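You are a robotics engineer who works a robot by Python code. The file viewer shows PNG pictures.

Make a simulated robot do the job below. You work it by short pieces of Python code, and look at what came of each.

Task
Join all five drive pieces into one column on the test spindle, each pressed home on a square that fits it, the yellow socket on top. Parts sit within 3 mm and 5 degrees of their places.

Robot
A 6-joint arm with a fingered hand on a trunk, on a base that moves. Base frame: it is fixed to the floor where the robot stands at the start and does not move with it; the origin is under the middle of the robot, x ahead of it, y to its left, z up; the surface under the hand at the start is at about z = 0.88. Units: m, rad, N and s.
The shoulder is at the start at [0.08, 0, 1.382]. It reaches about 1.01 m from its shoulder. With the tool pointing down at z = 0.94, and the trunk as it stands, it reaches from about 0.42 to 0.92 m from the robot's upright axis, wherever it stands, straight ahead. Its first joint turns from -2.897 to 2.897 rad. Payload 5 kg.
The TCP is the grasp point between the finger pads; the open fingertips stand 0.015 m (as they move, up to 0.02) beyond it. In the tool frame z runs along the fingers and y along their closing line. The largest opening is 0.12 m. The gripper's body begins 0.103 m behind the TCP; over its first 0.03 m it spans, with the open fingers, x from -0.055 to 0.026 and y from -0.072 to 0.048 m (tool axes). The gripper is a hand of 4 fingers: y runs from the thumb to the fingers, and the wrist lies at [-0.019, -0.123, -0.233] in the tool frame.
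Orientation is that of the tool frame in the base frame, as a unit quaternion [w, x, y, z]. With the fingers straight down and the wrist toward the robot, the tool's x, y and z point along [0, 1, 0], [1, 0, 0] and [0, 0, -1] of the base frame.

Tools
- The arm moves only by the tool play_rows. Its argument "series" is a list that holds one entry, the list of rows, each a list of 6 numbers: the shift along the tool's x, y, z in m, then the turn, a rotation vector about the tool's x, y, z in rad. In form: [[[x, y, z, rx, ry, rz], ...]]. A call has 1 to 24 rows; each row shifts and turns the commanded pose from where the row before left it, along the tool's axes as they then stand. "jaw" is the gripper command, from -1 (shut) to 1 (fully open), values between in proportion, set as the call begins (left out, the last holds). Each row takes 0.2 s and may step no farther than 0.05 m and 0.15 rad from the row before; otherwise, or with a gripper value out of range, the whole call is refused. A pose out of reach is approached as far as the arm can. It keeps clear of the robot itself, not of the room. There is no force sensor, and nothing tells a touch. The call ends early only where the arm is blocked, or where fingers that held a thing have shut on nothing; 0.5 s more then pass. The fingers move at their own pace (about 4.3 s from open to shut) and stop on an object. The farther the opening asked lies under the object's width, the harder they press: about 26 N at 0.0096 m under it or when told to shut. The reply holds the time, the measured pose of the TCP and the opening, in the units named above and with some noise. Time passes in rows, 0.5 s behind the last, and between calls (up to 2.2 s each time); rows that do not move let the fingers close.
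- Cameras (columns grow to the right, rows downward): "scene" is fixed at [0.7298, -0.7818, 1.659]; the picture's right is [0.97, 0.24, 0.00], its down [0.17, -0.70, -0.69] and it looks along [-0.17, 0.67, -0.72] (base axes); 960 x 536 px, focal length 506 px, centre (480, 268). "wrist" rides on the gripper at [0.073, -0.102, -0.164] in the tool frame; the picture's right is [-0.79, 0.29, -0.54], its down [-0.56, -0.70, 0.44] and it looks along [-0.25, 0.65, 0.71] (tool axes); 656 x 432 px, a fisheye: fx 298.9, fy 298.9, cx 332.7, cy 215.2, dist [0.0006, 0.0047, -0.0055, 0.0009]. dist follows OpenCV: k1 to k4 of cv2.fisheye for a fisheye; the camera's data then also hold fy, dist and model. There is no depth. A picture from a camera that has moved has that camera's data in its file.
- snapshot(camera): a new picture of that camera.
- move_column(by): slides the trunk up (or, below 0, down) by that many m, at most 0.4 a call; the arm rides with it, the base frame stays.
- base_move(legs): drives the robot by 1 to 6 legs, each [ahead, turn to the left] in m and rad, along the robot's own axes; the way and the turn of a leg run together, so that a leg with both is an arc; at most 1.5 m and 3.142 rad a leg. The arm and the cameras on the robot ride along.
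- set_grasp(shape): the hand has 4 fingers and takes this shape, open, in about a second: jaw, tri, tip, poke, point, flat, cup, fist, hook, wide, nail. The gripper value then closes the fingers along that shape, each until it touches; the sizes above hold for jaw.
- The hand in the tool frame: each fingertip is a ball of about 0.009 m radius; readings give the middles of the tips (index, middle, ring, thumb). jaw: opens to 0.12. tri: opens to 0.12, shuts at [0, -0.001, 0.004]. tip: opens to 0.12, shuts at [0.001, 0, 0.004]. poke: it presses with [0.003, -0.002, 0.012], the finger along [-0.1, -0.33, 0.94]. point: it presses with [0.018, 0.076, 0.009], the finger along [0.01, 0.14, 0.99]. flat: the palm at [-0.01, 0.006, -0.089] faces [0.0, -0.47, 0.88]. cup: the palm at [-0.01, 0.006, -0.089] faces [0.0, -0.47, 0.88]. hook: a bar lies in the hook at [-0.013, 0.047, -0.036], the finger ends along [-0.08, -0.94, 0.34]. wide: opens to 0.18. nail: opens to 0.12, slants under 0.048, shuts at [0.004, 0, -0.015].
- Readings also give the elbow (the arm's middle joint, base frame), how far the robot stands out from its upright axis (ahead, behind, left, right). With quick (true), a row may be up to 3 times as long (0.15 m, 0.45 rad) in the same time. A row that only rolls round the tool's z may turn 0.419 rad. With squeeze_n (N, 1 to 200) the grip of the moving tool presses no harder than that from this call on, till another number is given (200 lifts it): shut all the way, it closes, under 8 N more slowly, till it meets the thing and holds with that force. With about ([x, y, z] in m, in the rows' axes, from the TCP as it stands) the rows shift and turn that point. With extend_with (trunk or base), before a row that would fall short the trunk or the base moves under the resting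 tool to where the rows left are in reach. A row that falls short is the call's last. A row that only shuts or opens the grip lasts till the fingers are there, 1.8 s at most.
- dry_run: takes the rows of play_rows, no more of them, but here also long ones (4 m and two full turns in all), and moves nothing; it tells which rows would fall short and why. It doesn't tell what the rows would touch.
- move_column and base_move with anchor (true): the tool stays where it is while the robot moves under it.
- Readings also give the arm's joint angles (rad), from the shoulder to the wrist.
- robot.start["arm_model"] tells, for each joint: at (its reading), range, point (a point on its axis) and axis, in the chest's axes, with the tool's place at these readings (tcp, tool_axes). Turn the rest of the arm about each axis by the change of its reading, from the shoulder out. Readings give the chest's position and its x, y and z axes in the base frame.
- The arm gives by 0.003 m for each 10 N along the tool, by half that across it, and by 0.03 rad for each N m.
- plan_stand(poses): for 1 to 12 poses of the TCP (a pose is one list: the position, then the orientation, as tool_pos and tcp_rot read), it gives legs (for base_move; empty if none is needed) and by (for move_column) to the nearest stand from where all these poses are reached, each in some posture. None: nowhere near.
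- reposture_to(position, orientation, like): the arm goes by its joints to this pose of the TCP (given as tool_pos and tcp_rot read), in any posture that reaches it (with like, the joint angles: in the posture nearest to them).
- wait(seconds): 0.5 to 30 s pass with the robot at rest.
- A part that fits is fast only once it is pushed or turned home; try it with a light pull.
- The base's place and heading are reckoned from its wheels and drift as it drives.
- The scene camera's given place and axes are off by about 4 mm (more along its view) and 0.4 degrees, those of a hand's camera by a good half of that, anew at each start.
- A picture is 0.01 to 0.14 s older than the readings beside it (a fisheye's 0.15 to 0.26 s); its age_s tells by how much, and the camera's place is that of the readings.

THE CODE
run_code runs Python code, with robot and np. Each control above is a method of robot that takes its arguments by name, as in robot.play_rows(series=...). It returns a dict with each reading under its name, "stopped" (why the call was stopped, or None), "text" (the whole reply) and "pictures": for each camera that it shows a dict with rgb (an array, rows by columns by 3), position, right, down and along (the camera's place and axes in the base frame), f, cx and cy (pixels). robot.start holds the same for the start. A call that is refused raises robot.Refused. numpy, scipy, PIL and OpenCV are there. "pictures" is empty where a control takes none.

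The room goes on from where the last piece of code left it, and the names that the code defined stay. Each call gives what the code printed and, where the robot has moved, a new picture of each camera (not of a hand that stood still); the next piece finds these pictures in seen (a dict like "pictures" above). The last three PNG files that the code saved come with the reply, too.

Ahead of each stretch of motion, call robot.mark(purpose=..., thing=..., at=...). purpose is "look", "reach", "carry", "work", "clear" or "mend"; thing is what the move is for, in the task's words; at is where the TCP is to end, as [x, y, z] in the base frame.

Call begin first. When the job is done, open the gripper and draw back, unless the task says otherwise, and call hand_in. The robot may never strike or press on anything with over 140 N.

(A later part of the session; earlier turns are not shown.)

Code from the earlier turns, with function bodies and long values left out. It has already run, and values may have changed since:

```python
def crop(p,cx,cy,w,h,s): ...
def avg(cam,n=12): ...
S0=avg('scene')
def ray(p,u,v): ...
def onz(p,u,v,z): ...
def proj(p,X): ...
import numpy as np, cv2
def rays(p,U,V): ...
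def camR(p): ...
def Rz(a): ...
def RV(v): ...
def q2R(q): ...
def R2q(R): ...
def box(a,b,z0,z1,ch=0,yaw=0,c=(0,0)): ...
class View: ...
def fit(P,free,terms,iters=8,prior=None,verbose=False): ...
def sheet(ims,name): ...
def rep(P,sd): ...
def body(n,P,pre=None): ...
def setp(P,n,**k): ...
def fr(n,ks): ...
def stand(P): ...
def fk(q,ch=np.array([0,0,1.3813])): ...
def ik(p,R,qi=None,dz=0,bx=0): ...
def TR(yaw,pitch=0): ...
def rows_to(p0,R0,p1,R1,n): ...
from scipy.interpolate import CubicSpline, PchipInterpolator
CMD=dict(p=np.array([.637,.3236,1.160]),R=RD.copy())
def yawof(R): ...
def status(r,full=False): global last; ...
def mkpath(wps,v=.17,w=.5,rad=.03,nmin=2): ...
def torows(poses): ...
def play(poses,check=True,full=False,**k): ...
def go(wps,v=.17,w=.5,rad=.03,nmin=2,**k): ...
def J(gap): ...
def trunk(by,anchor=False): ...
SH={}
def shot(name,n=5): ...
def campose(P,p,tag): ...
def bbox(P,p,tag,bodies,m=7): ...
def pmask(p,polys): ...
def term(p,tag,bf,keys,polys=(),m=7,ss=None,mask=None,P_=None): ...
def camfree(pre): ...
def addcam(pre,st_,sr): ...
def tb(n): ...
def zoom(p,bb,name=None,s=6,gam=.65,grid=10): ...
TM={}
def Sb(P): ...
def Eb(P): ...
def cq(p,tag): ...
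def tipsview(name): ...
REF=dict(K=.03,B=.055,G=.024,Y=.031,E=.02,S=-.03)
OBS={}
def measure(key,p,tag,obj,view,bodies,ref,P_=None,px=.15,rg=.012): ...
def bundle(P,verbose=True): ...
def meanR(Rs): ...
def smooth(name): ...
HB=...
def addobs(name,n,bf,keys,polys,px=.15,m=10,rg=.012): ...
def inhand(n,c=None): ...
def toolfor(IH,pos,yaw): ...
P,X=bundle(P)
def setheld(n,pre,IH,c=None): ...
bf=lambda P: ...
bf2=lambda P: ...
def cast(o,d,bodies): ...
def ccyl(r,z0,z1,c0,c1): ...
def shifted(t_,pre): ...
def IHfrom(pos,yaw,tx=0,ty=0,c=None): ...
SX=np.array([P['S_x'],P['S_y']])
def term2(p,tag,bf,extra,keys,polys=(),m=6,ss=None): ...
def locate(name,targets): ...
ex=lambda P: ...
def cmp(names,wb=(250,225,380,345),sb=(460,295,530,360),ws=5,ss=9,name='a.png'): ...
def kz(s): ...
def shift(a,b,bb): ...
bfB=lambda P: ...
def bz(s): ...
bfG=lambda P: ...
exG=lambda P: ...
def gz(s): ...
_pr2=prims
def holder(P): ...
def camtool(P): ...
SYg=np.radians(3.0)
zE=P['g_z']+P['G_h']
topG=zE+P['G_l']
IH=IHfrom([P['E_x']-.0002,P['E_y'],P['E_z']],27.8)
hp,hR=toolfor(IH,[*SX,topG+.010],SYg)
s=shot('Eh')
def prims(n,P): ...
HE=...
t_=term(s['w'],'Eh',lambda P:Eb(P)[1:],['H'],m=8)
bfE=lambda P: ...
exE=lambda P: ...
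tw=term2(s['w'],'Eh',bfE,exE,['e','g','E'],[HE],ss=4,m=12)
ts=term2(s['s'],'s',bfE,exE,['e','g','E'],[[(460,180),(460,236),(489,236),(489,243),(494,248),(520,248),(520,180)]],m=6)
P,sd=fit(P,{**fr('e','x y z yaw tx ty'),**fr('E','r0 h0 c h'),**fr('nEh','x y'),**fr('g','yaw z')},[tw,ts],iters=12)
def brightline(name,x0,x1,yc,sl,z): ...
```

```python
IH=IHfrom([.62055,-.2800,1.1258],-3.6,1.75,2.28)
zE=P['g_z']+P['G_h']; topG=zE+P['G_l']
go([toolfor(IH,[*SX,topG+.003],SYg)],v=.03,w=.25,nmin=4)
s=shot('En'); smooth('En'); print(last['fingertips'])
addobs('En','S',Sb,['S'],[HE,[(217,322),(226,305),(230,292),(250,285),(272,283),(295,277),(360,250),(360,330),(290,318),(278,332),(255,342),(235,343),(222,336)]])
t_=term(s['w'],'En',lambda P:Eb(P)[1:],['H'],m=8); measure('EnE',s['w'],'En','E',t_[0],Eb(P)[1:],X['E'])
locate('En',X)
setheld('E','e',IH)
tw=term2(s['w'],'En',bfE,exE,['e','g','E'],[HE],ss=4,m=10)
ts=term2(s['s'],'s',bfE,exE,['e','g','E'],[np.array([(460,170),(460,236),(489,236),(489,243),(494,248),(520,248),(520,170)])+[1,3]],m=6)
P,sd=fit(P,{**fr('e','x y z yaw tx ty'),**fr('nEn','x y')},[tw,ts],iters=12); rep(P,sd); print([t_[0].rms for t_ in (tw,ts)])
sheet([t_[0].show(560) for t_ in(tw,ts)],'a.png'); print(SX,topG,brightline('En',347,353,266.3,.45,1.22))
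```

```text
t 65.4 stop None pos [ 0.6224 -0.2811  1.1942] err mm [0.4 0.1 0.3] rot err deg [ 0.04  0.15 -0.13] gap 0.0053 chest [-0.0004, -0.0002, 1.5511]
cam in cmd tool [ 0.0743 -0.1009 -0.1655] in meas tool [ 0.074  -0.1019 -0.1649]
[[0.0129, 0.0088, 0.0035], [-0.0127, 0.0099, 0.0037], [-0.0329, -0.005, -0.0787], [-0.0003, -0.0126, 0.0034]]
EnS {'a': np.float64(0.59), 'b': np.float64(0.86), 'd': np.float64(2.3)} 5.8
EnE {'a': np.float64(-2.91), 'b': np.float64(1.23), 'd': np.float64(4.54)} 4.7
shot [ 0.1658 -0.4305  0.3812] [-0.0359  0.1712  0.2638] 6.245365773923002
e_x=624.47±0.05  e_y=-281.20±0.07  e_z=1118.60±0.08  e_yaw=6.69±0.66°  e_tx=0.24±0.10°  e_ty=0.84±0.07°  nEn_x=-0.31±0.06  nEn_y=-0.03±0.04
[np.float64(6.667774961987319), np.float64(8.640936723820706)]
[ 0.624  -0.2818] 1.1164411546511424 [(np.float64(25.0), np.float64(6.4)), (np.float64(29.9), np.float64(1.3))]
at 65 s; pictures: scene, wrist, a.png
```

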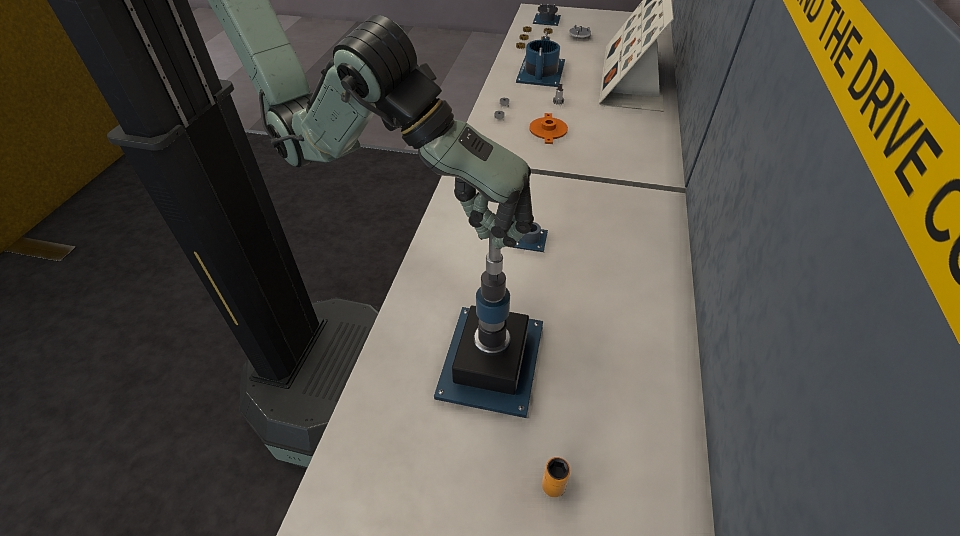

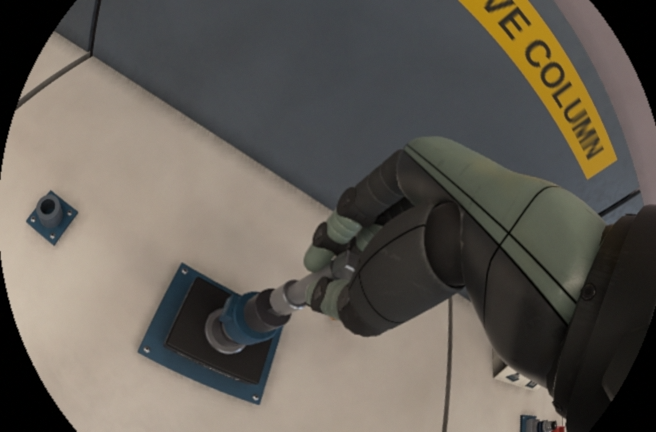

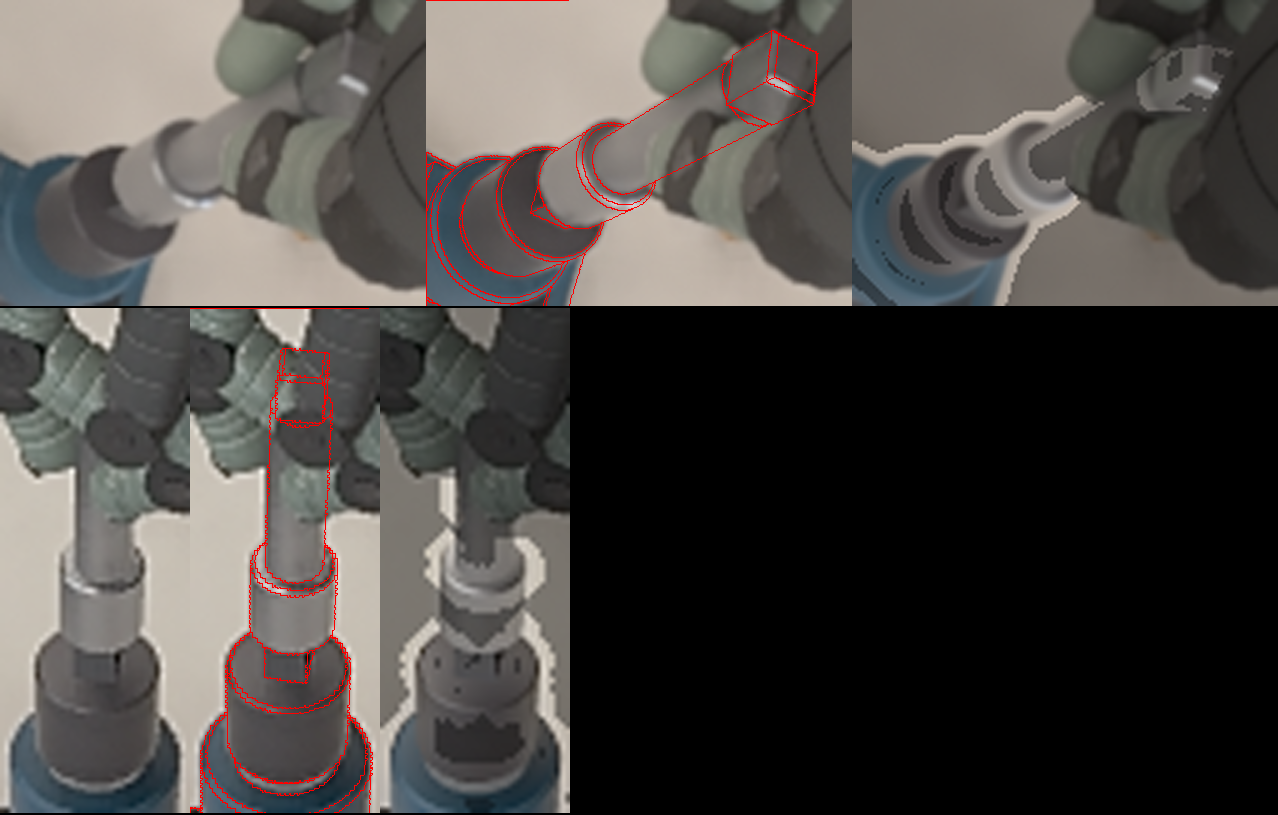

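```python
IH=IHfrom([.62447,-.28135,1.1187],4.6,.2,.65)
robot.mark(purpose='work',thing='extension drive piece',at=list(toolfor(IH,[*SX,zE],SYg)[0]))
r=go([toolfor(IH,[*SX,topG+.001],SYg),toolfor(IH,[*SX,topG-.005],SYg)],v=.015,nmin=3,rad=.001)
s=shot('Ei'); smooth('Ei'); print(last['fingertips'])
d1=shift(SH['En']['w'],s['w'],(280,278,303,310)); d2=shift(SH['En']['w'],s['w'],(330,255,356,276)); print(d1,d2)
if r['tool_pos'][2]-CMD['p'][2]<.002 and np.abs(d1[0]).max()<1 and np.abs(d2[0]).max()<1:
    go([toolfor(IH,[*SX,zE-.006],SYg)],v=.02,nmin=3)
    s=shot('Ep'); smooth('Ep'); print(last['fingertips']); nm='Ep'
else: nm='Ei'
cmp(['En',nm],wb=(230,235,370,345),sb=(460,215,530,305))
def ez(s,z):
    setp(P,'e',x=SX[0],y=SX[1],z=z,yaw=SYg,tx=0,ty=0)
    ts=term2(s['s'],'s',bfE,exE,['e','g'],[np.array([(460,160),(460,236),(489,236),(489,243),(494,248),(520,248),(520,160)])+[1,13]],m=5)
    Q,sd=fit(P,fr('e','x z ty'),[ts],iters=8); rep(Q,sd); return ts[0].show(500)
print(zE); sheet([ez(s,zE if nm=='Ep' else topG-.004)],'b.png')
```

```text
t 66.8 stop None pos [ 0.6199 -0.2808  1.1867] err mm [-0.8  0.4  0.1] rot err deg [ 0.  -0.1  0.1] gap 0.0053 chest [-0.0003, -0.0002, 1.5511]
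cam in cmd tool [ 0.0742 -0.1012 -0.1647] in meas tool [ 0.074  -0.1    -0.1647]
[[0.0129, 0.0088, 0.0035], [-0.0127, 0.0099, 0.0037], [-0.0329, -0.005, -0.0787], [-0.0003, -0.0126, 0.0034]]
(array([ 0.01, -0.01]), 0.996) (array([ 0.11, -0.04]), 0.99)
t 68.3 stop None pos [ 0.621  -0.2809  1.176 ] err mm [0.3 0.3 5.3] rot err deg [-0.17 -0.42  0.1 ] gap 0.0054 chest [-0.0022, -0.0004, 1.5521]
cam in cmd tool [ 0.0742 -0.1024 -0.1683] in meas tool [ 0.0737 -0.1016 -0.1639]
[[0.0129, 0.0088, 0.0035], [-0.0127, 0.0099, 0.0037], [-0.0329, -0.005, -0.0787], [-0.0003, -0.0126, 0.0034]]
1.101535122044099
e_x=624.06±0.16  e_z=1101.38±0.12  e_ty=-0.55±0.37°
at 68 s; pictures: scene, wrist, a.png, b.png
```

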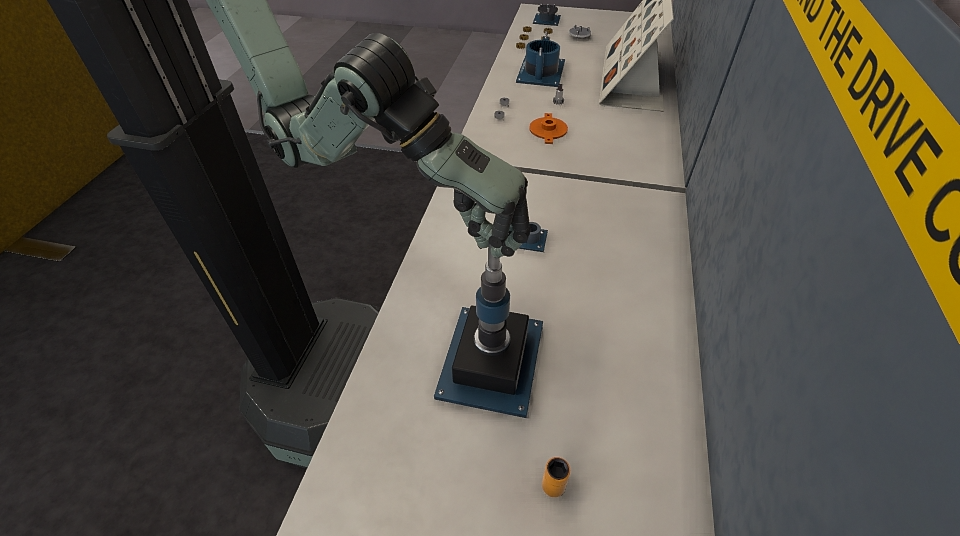

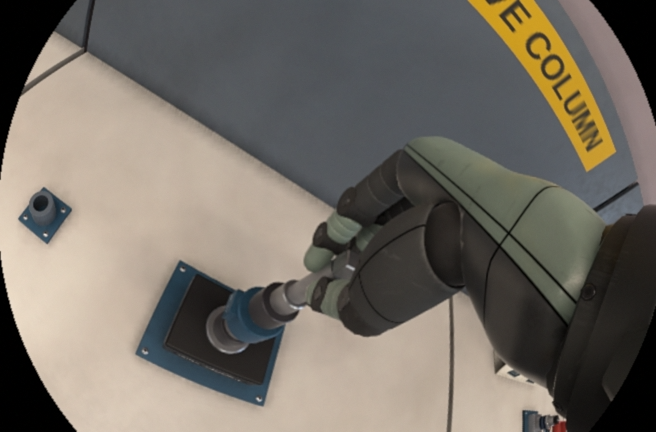

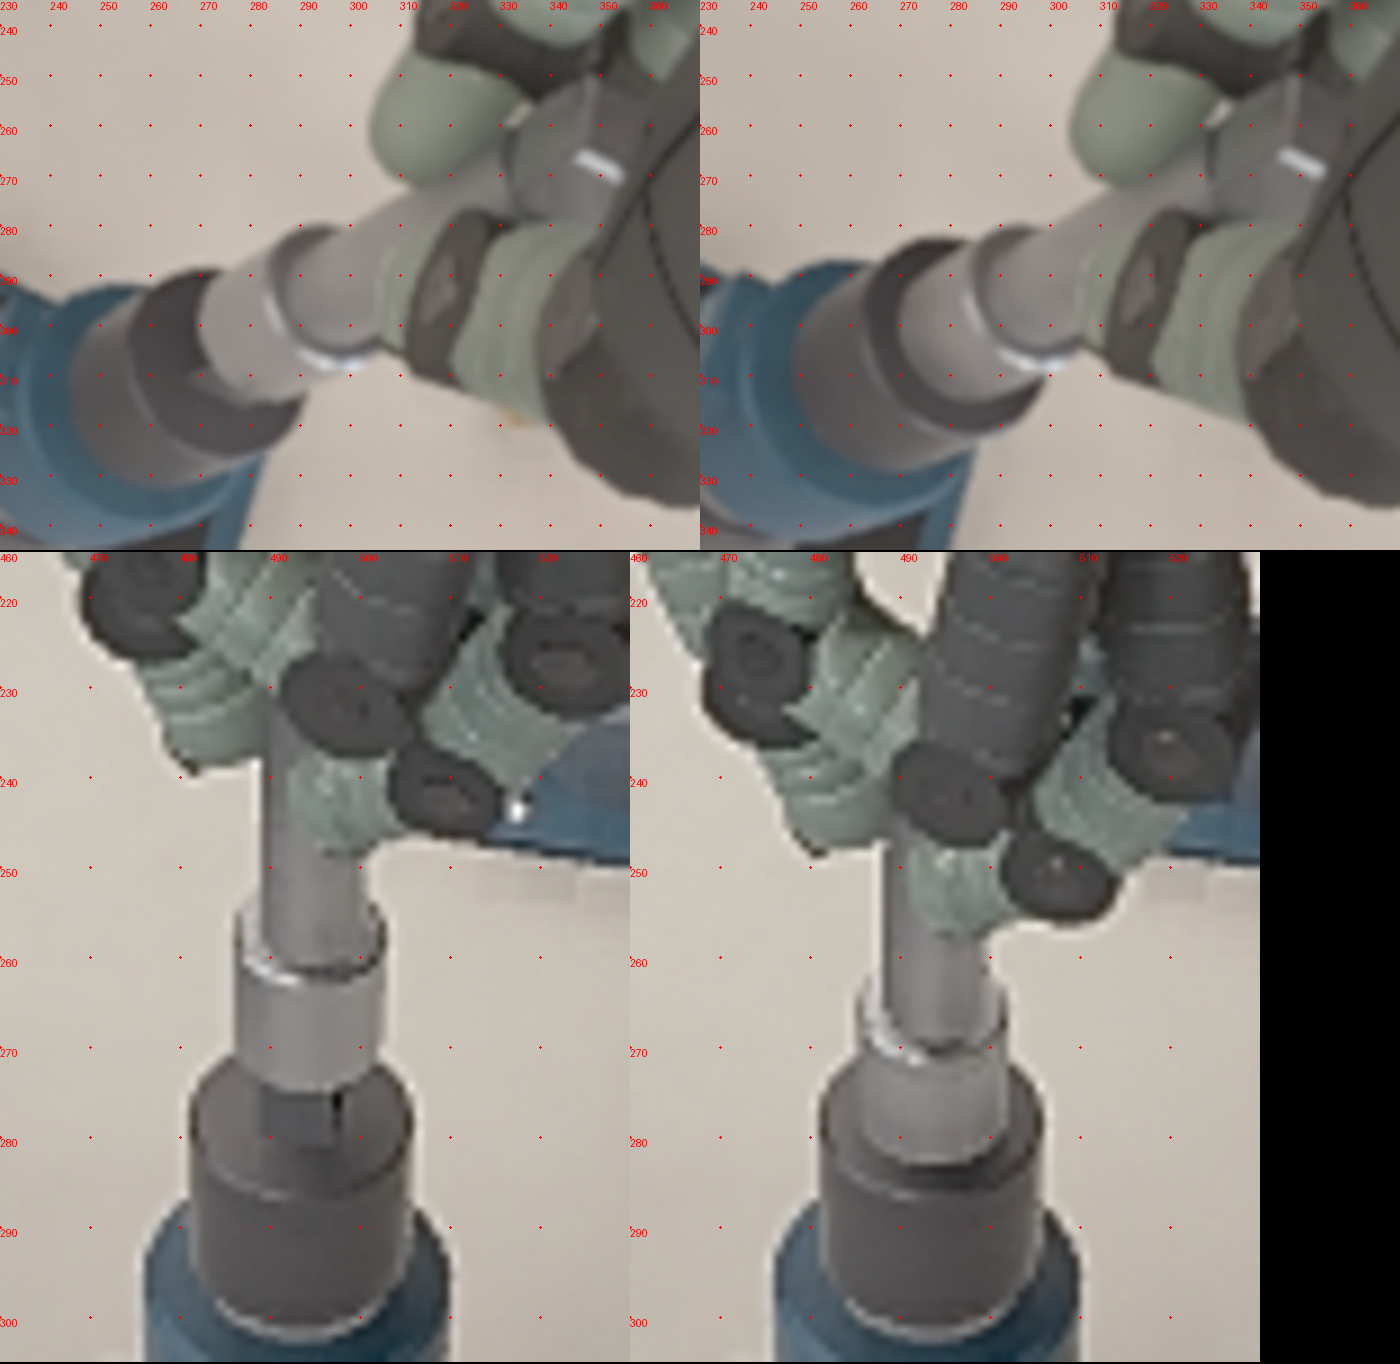

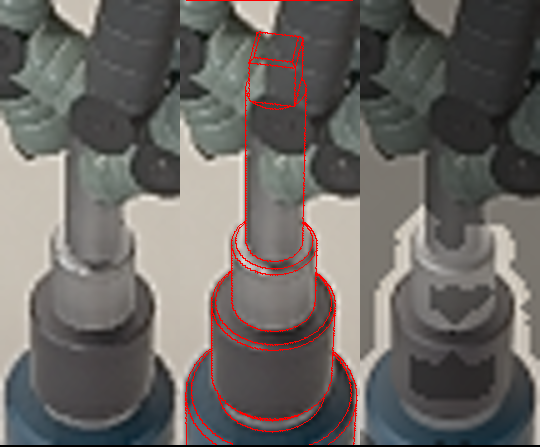

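```python
go([toolfor(IH,[*SX,zE+.0024],SYg)],v=.025,nmin=3)
s=shot('Et'); smooth('Et'); ez(s,zE)
print(shift(SH['Ep']['s'],SH['Et']['s'],(486,266,502,285)))
print(shift(SH['Ep']['w'],SH['Et']['w'],(235,290,266,335)),shift(SH['Ep']['w'],SH['Et']['w'],(280,278,303,310)))
print(brightline('Et',347,354,266.3,.42,1.203))
A=np.mean([SH[k]['s']['f32'] for k in('0','Kpre','Kg0','Kg1','Bg0','Bg1','Eg0','Eg1')]+[S0['f32']]*4,0)
def enh(A,bb,s,lo,hi):
    x0,y0,x1,y1=bb; return cv2.resize(np.clip((A[y0:y1,x0:x1]-lo)/(hi-lo)*255,0,255).astype(np.uint8),None,fx=s,fy=s,interpolation=cv2.INTER_CUBIC)
sheet([np.hstack([enh(A,(542,453,574,485),22,0,70),enh(A,(542,453,574,485),22,12,42)])],'a.png')
```

```text
t 69.1 stop None pos [ 0.6212 -0.2807  1.1756] err mm [ 0.5  0.5 -3.5] rot err deg [-0.07  0.14  0.1 ] gap 0.0054 chest [0.0011, -0.0015, 1.5512]
cam in cmd tool [ 0.0747 -0.1011 -0.1623] in meas tool [ 0.074  -0.1016 -0.1657]
e_x=623.90±0.16  e_z=1101.37±0.12  e_ty=-0.23±0.36°
(array([-0.07, -0.04]), 0.992)
(array([-0.2 , -0.41]), 0.983) (array([-0.5 ,  0.15]), 0.983)
[(np.float64(24.4), np.float64(6.1)), (np.float64(27.4), np.float64(3.1))]
at 69 s; pictures: scene, wrist, a.png
```

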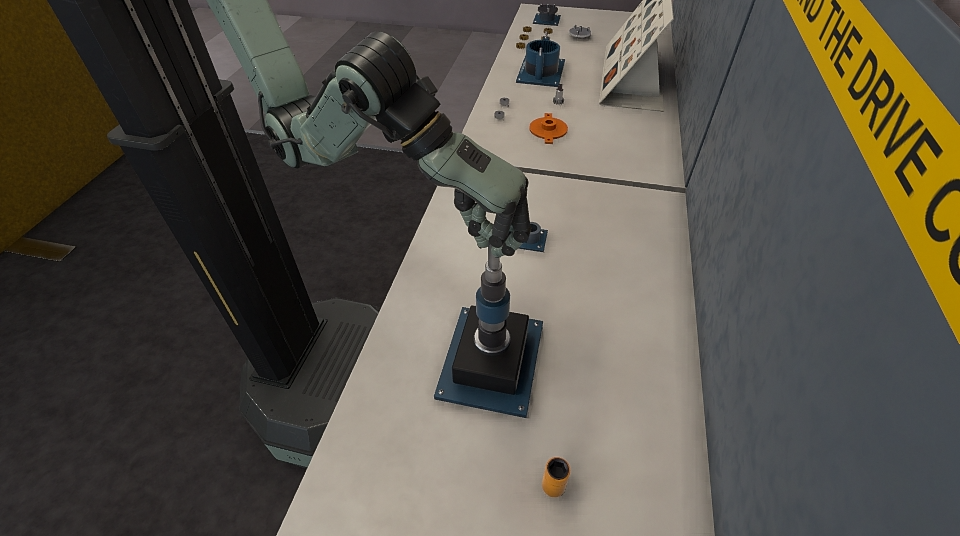

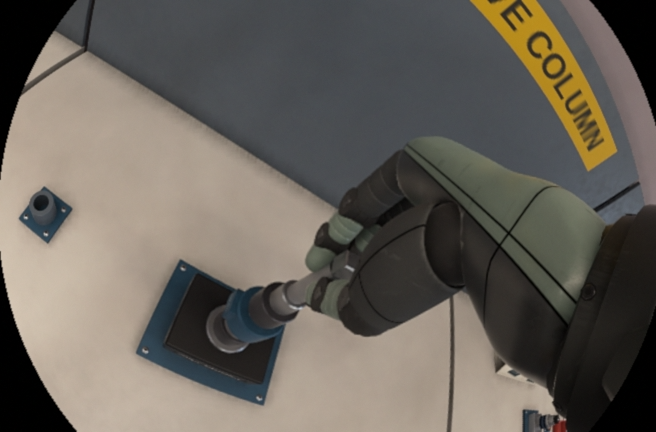

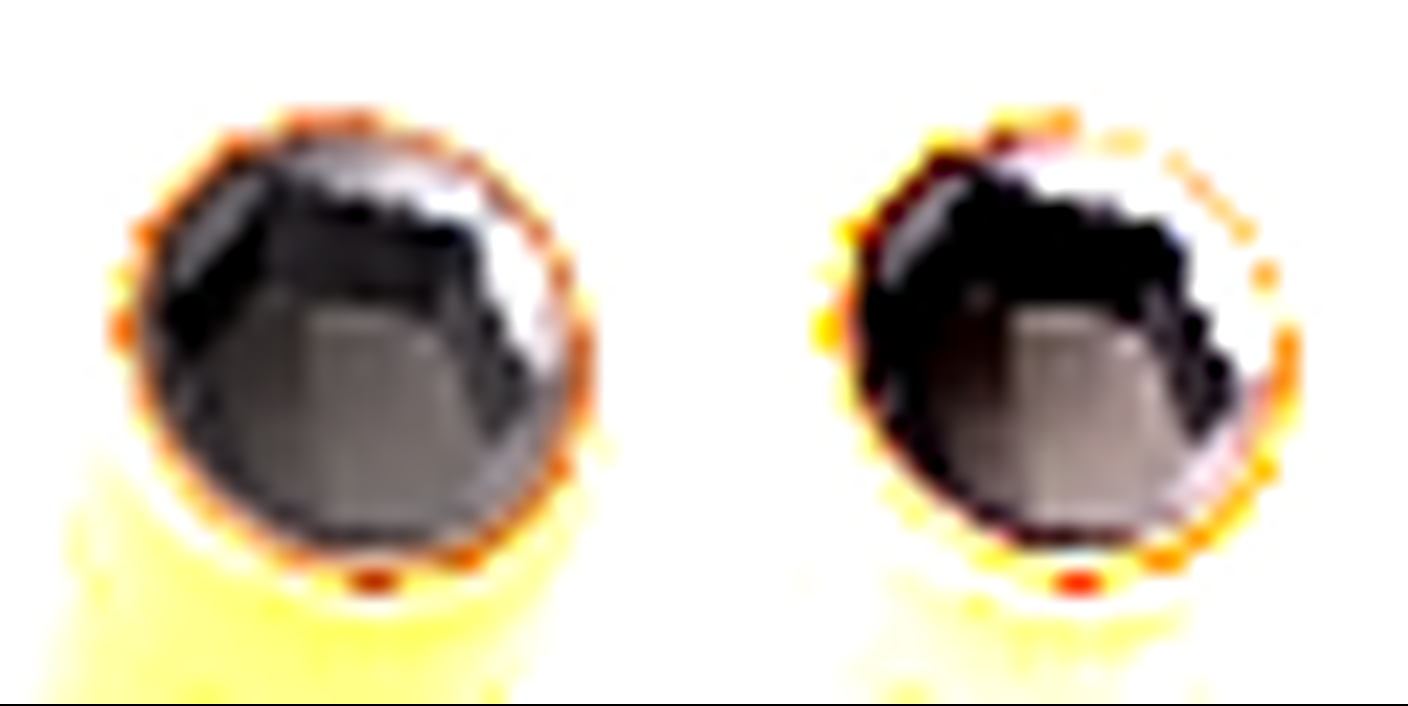

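```python
setp(P,'Y',x=.7649,y=-.4783,z=P['tb_z'])
Rg=TR(-27); g=np.array([P['Y_x'],P['Y_y'],.930])-Rg@[-.0007,.0008,0]; print(ik(g,Rg,dz=-.03))
q=ik(g,Rg,dz=-.03)[0]; pts_=fk(q,np.array([0,0,1.351]))[2]; print(pts_)
d=pts_[5,:2]-pts_[3,:2]; d/=np.linalg.norm(d); e=SX-pts_[3,:2]; print('forearm axis to column',d[0]*e[1]-d[1]*e[0])
robot.mark(purpose='clear',thing='extension drive piece',at=list(CMD['p']))
play([(CMD['p'],CMD['R'])],jaw=J(.03))
robot.mark(purpose='reach',thing='yellow socket',at=list(g))
up=CMD['p']+[0,0,.06]
go([(up,None),(up+[.035,-.05,0],TR(-9)),(g+[0,0,.245],Rg)],v=.15,rad=.02,jaw=J(.052))
trunk(-.2)
s=shot('Ypre'); smooth('Ypre'); print(last['fingertips'])
sheet([zoom(s['w'],(240,220,380,350),s=6),zoom(s['s'],(440,200,540,310),s=7)],'a.png')
```

```text
(array([ 0.6591,  1.0662,  0.    ,  0.5434,  0.1358, -0.9769, -0.2271]), np.float64(6.718169472219355e-10), np.float64(0.5085085535138972), array([ 0.3764, -0.2298,  1.1884]))
[[ 0.0799 -0.0002  1.4561]
 [ 0.0799 -0.0002  1.3511]
 [ 0.1645 -0.0656  1.292 ]
 [ 0.3764 -0.2298  1.1881]
 [ 0.4636 -0.2973  1.1536]
 [ 0.6461 -0.4388  1.1627]
 [ 0.6837 -0.4579  1.1068]]
forearm axis to column 0.11057084090980174
t 70.7 stop None pos [ 0.6207 -0.2806  1.1786] err mm [ 0.   0.6 -0.5] rot err deg [ 0.01 -0.1  -0.06] gap 0.0288 chest [-0.0006, -0.0006, 1.5512]
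t 73.8 stop None pos [ 0.7639 -0.4776  1.1745] err mm [-0.6 -0.3 -0.5] rot err deg [-0.06  0.1  -0.07] gap 0.0508 chest [-0.0004, -0.0005, 1.5512]
t 76.7 stop None pos [ 0.7635 -0.4792  0.9759] err mm [-1.  -1.9  0.9] rot err deg [-0.16  0.04 -0.07] gap 0.0508 chest [-0.0007, 0.0006, 1.3519]
cam in cmd tool [ 0.0727 -0.1035 -0.1652] in meas tool [ 0.0742 -0.1034 -0.1646]
[[0.0119, 0.0355, 0.0053], [-0.0109, 0.0351, 0.0047], [-0.0332, -0.0079, -0.0651], [0.0001, -0.0362, 0.0044]]
at 77 s; pictures: scene, wrist, a.png
```

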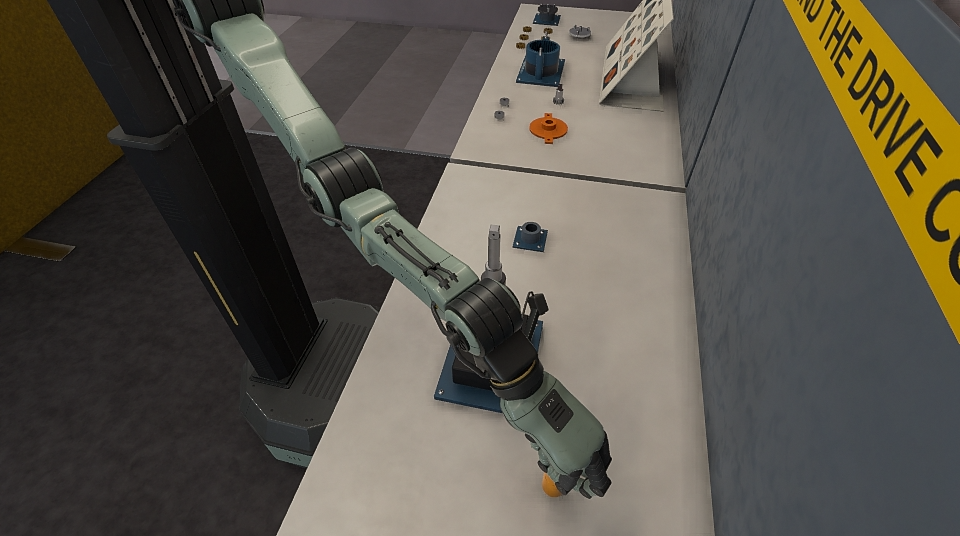

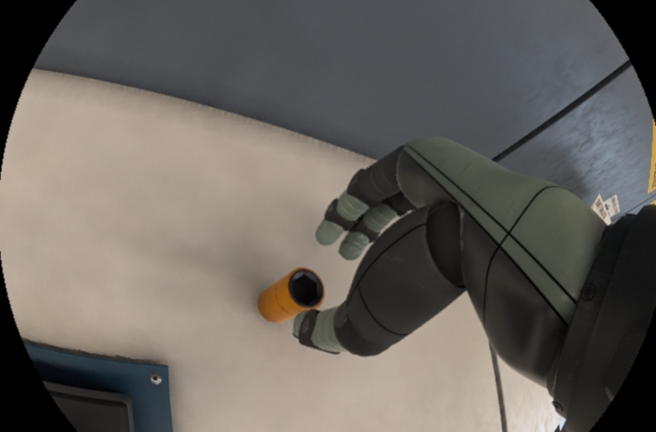

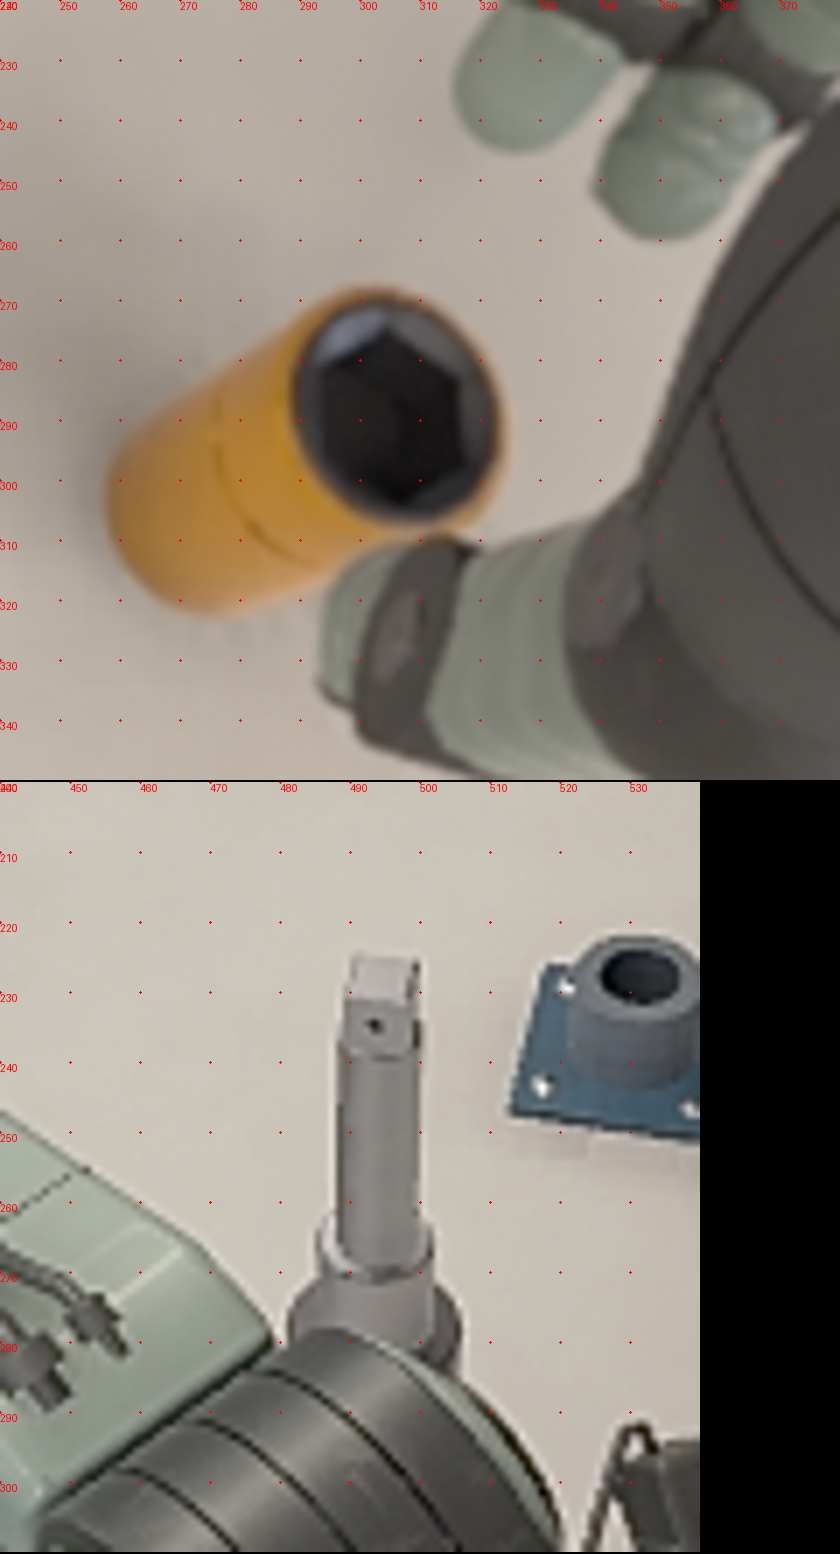

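```python
_cast=cast
def cast(o,d,bodies):
    ID,A,cyl,T=_cast(o,d,[(a,b,[p for p in c if p[0]!='hex']) for a,b,c in bodies])
    for pos,R,prs in bodies:
        for pr in prs:
            if pr[0]!='hex': continue
            _,rh,ztop,zfl=pr; oo=R.T@(o-pos); I=np.nonzero(np.isfinite(T))[0]; dd=d[I]@R; Xh=oo+dd*T[I,None]
            an=np.arange(6)*np.pi/3+np.pi/2; N=np.c_[np.cos(an),np.sin(an),an*0]
            ok=((Xh@N.T).max(1)<rh)&(abs(Xh[:,2]-ztop)<.006); I=I[ok]; dd=dd[ok]
            N=np.vstack([N,[0,0,-1]]); D=np.r_[[rh]*6,-zfl]; den=dd@N.T
            with np.errstate(all='ignore'): ID[I]=200+np.where(den>0,(D-N@oo)/den,np.inf).argmin(1)
    return ID,A,cyl,T
_bbox=bbox
def bbox(P,p,tag,bodies,m=7): return _bbox(P,p,tag,[(a,b,[q for q in c if q[0]!='hex']) for a,b,c in bodies],m)
def prims(n,P):
    g=lambda k:P[n+'_'+k]
    if n=='Y':
        r,h,c=g('r'),g('h'),g('c')
        return [('cyl',r,0,h,[(0,0),(r-c,0),(r,c),(r,h-c),(r-c,h),(g('ri'),h),(g('rh')-.0002,h-g('cd')),(0,h-g('cd'))]),('hex',g('rh'),h,h-g('dp'))]
    return _pr2(n,P)
setp(P,'Y',rh=.0112,cd=.002,dp=.02,yaw=-.05,c=.0009,ri=.0148)
HY0=HB[:-2]+[(298,346),(290,330),(292,314),(302,307),(314,306),(322,307),(344,298),(353,278),(358,262),(336,258),(312,246),(312,228)]
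addobs('Ypre','Y',tb('Y'),['Y'],[HY0])
ks=('sY','Gg0Y','YpreY'); tt=[shifted(TM[k],'u'+k) for k in ks]; F={}
for k in ks: F.update(fr('u'+k,'x y'))
P,sd=fit(P,F,tt,iters=6)
P,sd=fit(P,{**fr('Y','yaw r h ri rh cd dp'),**F},tt,iters=14); rep(P,sd)
setp(P,'e',x=SX[0],y=SX[1],z=zE,yaw=np.radians(4.5),tx=0,ty=0); P['E_h']=.086
tE=term(s['s'],'s',lambda P:[body('E',P,'e')],['e','E'],[[(460,267),(530,267),(530,300),(460,300)]],m=4)
Q,sd=fit(P,{**fr('e','z yaw ty'),**fr('E','h')},[tE],iters=8); rep(Q,sd)
sheet([t_[0].show(400) for t_ in tt+[tE]],'a.png')
addobs('Ypre','Y',tb('Y'),['Y'],[HY0]); o,R=camtool(P); print(o+R@OBS['YpreY']['X'], inhand('Y')[0]-[0,0,REF['Y']])
```

```text
YpreY {'a': np.float64(-0.45), 'b': np.float64(0.78), 'd': np.float64(-4.17)} 3.6
Y_yaw=-1.61±0.45°  Y_r=17.02±0.03  Y_h=64.34±0.09  Y_ri=14.45±0.07  Y_rh=10.93±0.06  Y_cd=2.88±0.16  Y_dp=18.63±0.77  usY_x=-0.09±0.07  usY_y=-0.77±0.08  uGg0Y_x=2.35±0.06  uGg0Y_y=-2.43±0.08  uYpreY_x=1.34±0.05  uYpreY_y=-0.14±0.04
e_z=1101.72±0.18  e_yaw=2.75±0.61°  e_ty=-0.27±0.04°  E_h=84.46±0.21
YpreY {'a': np.float64(-0.45), 'b': np.float64(1.17), 'd': np.float64(-2.02)} 3.3
[ 0.0017 -0.0002  0.0628] [-0.0007  0.0008  0.0632]
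at 77 s; pictures: a.png
```

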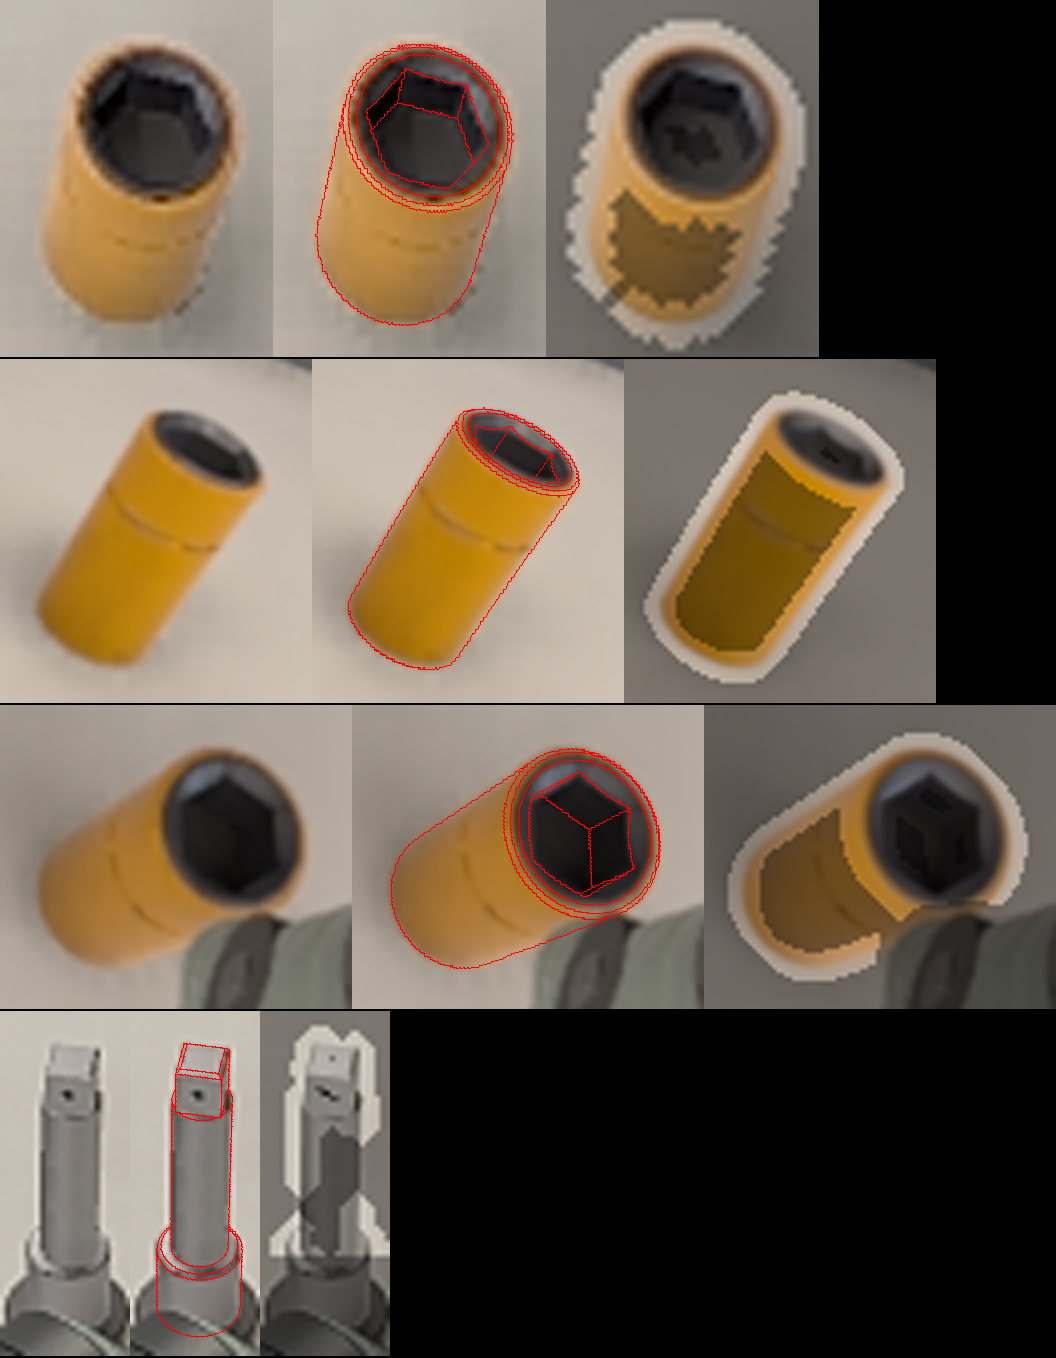

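```python
g=g+Rg@[.0014,-.0005,0]
robot.mark(purpose='reach',thing='yellow socket',at=list(g))
go([(g,None)],v=.07)
s=shot('Yg0'); smooth('Yg0')
HY0b=HB[:-2]+[(298,346),(290,330),(292,314),(302,307),(314,306),(322,307),(344,298),(353,278),(358,262),(345,252),(325,250),(312,246),(312,228)]
addobs('Yg0','Y',tb('Y'),['Y'],[HY0b]); c=o+R@OBS['Yg0Y']['X']; print(c)
if np.hypot(c[0],c[1]-.0008)<.0025:
    play([(CMD['p'],CMD['R'])],jaw=-1); print(last['fingertips'])
    s=shot('Yg1'); smooth('Yg1')
    sheet([np.hstack([zoom(SH[k]['w'],(270,225,380,335),s=6) for k in('Yg0','Yg1')])],'a.png')
```

```text
t 78.3 stop None pos [ 0.7642 -0.4752  0.9298] err mm [-0.5  0.6 -0.2] rot err deg [-0.16  0.04  0.18] gap 0.0508 chest [-0.0005, 0.0006, 1.3519]
cam in cmd tool [ 0.0742 -0.103  -0.1647] in meas tool [ 0.0737 -0.1019 -0.1652]
Yg0Y {'a': np.float64(-0.43), 'b': np.float64(0.47), 'd': np.float64(-1.52)} 3.4
[-0.0015  0.0011  0.0174]
t 80.0 stop None pos [ 0.764  -0.4754  0.9294] err mm [-0.7  0.4 -0.6] rot err deg [-0.06  0.1   0.18] gap 0.0253 chest [-0.0004, 0.0005, 1.3519]
[[0.0123, 0.0204, 0.0051], [-0.0117, 0.0229, 0.0038], [-0.0337, -0.0084, -0.0711], [0.0002, -0.0217, 0.0032]]
cam in cmd tool [ 0.0739 -0.103  -0.1643] in meas tool [ 0.0739 -0.1021 -0.1649]
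at 80 s; pictures: scene, wrist, a.png
```

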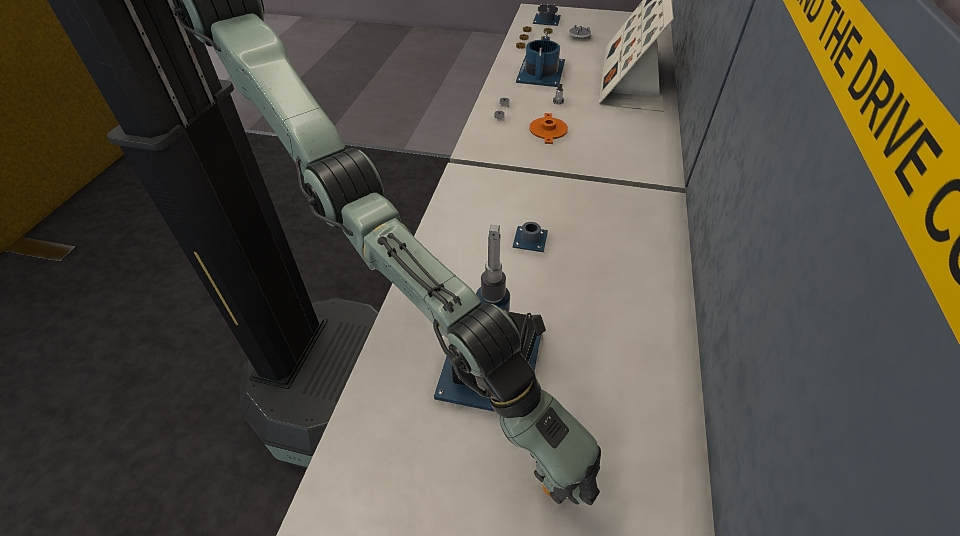

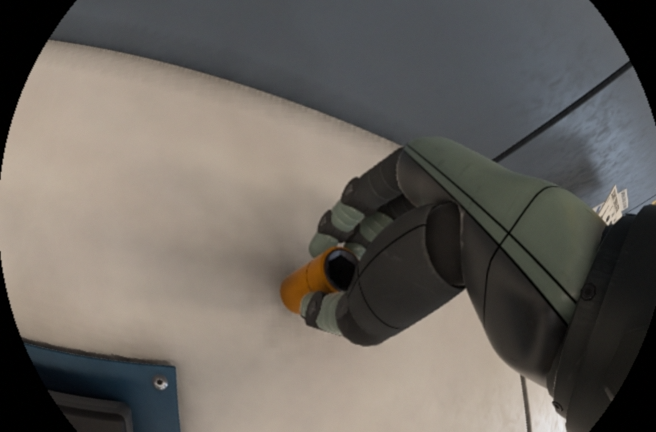

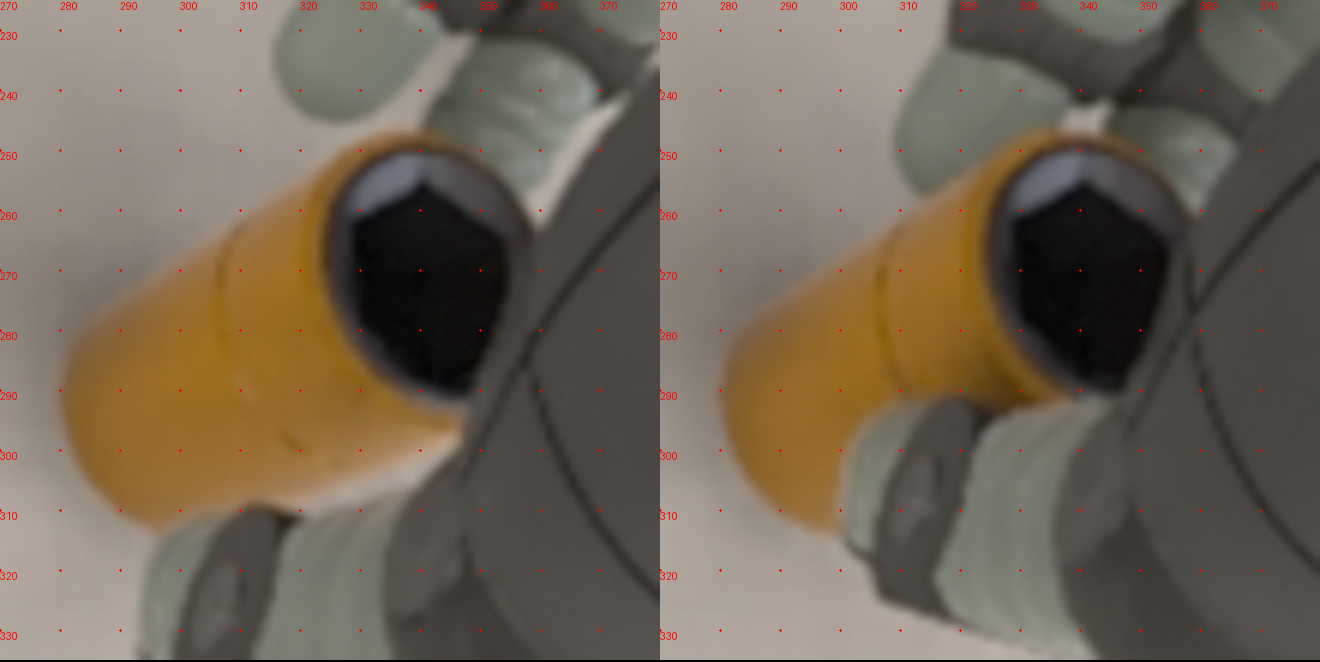

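```python
ks=('sY','Gg0Y','YpreY','Yg0Y'); tt=[shifted(TM[k],'u'+k) for k in ks]; F={}
for k in ks: F.update(fr('u'+k,'x y'))
P,sd=fit(P,fr('uYg0Y','x y'),tt[3:],iters=6)
P,sd=fit(P,{**fr('Y','yaw r h ri rh cd'),**F},tt,iters=10); rep(P,sd)
tE=term2(s['s'],'s',bfE,exE,['e','E'],[[(460,277),(476,277),(482,291),(492,298),(530,302),(530,320),(460,320)]],m=4)
Q,sd=fit(P,{**fr('e','x z yaw ty'),**fr('E','h l')},[tE],iters=10); rep(Q,sd)
sheet([tt[3][0].show(400),tE[0].show(700)],'b.png')
SYe=np.radians(3.7); zY=zE+.0855; topE=zY+.015
IH=(np.array([-.001,.001,.049]),CMD['R'].T@Rz(P['Y_yaw']))
yw=SYe+np.radians(30)
hp,hR=toolfor(IH,[*SX,topE+.009],yw); print(hp,yawof(hR),ik(hp+[0,0,.014],hR,dz=.175))
robot.mark(purpose='carry',thing='yellow socket',at=list(hp-[0,0,.024]))
trunk(.204)
go([(hp+[.05,-.07,.014],TR(0)),(hp+[0,0,.014],hR),(hp,None)],v=.14,rad=.035)
s=shot('Yh'); smooth('Yh'); print(last['fingertips'],last['joint angles'])
sheet([zoom(s['w'],(200,230,380,360),s=6),zoom(s['s'],(450,160,545,290),s=7)],'a.png')
```

```text
Y_yaw=-1.70±0.37°  Y_r=16.95±0.03  Y_h=64.73±0.08  Y_ri=13.99±0.05  Y_rh=10.87±0.05  Y_cd=2.98±0.12  usY_x=-0.10±0.07  usY_y=-0.93±0.08  uGg0Y_x=2.42±0.06  uGg0Y_y=-2.54±0.08  uYpreY_x=1.47±0.05  uYpreY_y=-0.24±0.04  uYg0Y_x=0.97±0.06  uYg0Y_y=0.31±0.05
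e_x=623.75±0.04  e_z=1101.38±0.14  e_yaw=2.59±0.66°  e_ty=0.02±0.07°  E_h=85.01±0.25  E_l=15.02±0.23
[ 0.6229 -0.2809  1.26  ] 8.403222546440631 (array([ 0.6432,  0.6853,  0.    ,  1.7818,  0.4756, -1.9385, -0.4953]), np.float64(1.0812275191507604e-08), np.float64(0.06864627657877653), array([ 0.3101, -0.1726,  1.2657]))
t 83.1 stop None pos [ 0.7629 -0.4751  1.1327] err mm [-1.8  0.7 -1.3] rot err deg [-0.06  0.1   0.18] gap 0.0238 chest [-0.0005, -0.001, 1.5554]
t 86.4 stop None pos [ 0.6223 -0.2802  1.2599] err mm [-0.6  0.7 -0.1] rot err deg [ 0.01 -0.16 -0.05] gap 0.0239 chest [-0.0007, -0.0005, 1.5554]
cam in cmd tool [ 0.0748 -0.1017 -0.1644] in meas tool [ 0.0739 -0.1009 -0.1648]
[[0.011, 0.0199, 0.0049], [-0.0117, 0.0229, 0.0038], [-0.0333, -0.0053, -0.0777], [0.0002, -0.0217, 0.0032]] [0.644, 0.66, 0.0, 1.782, 0.473, -1.911, -0.51]
at 86 s; pictures: scene, wrist, b.png, a.png
```

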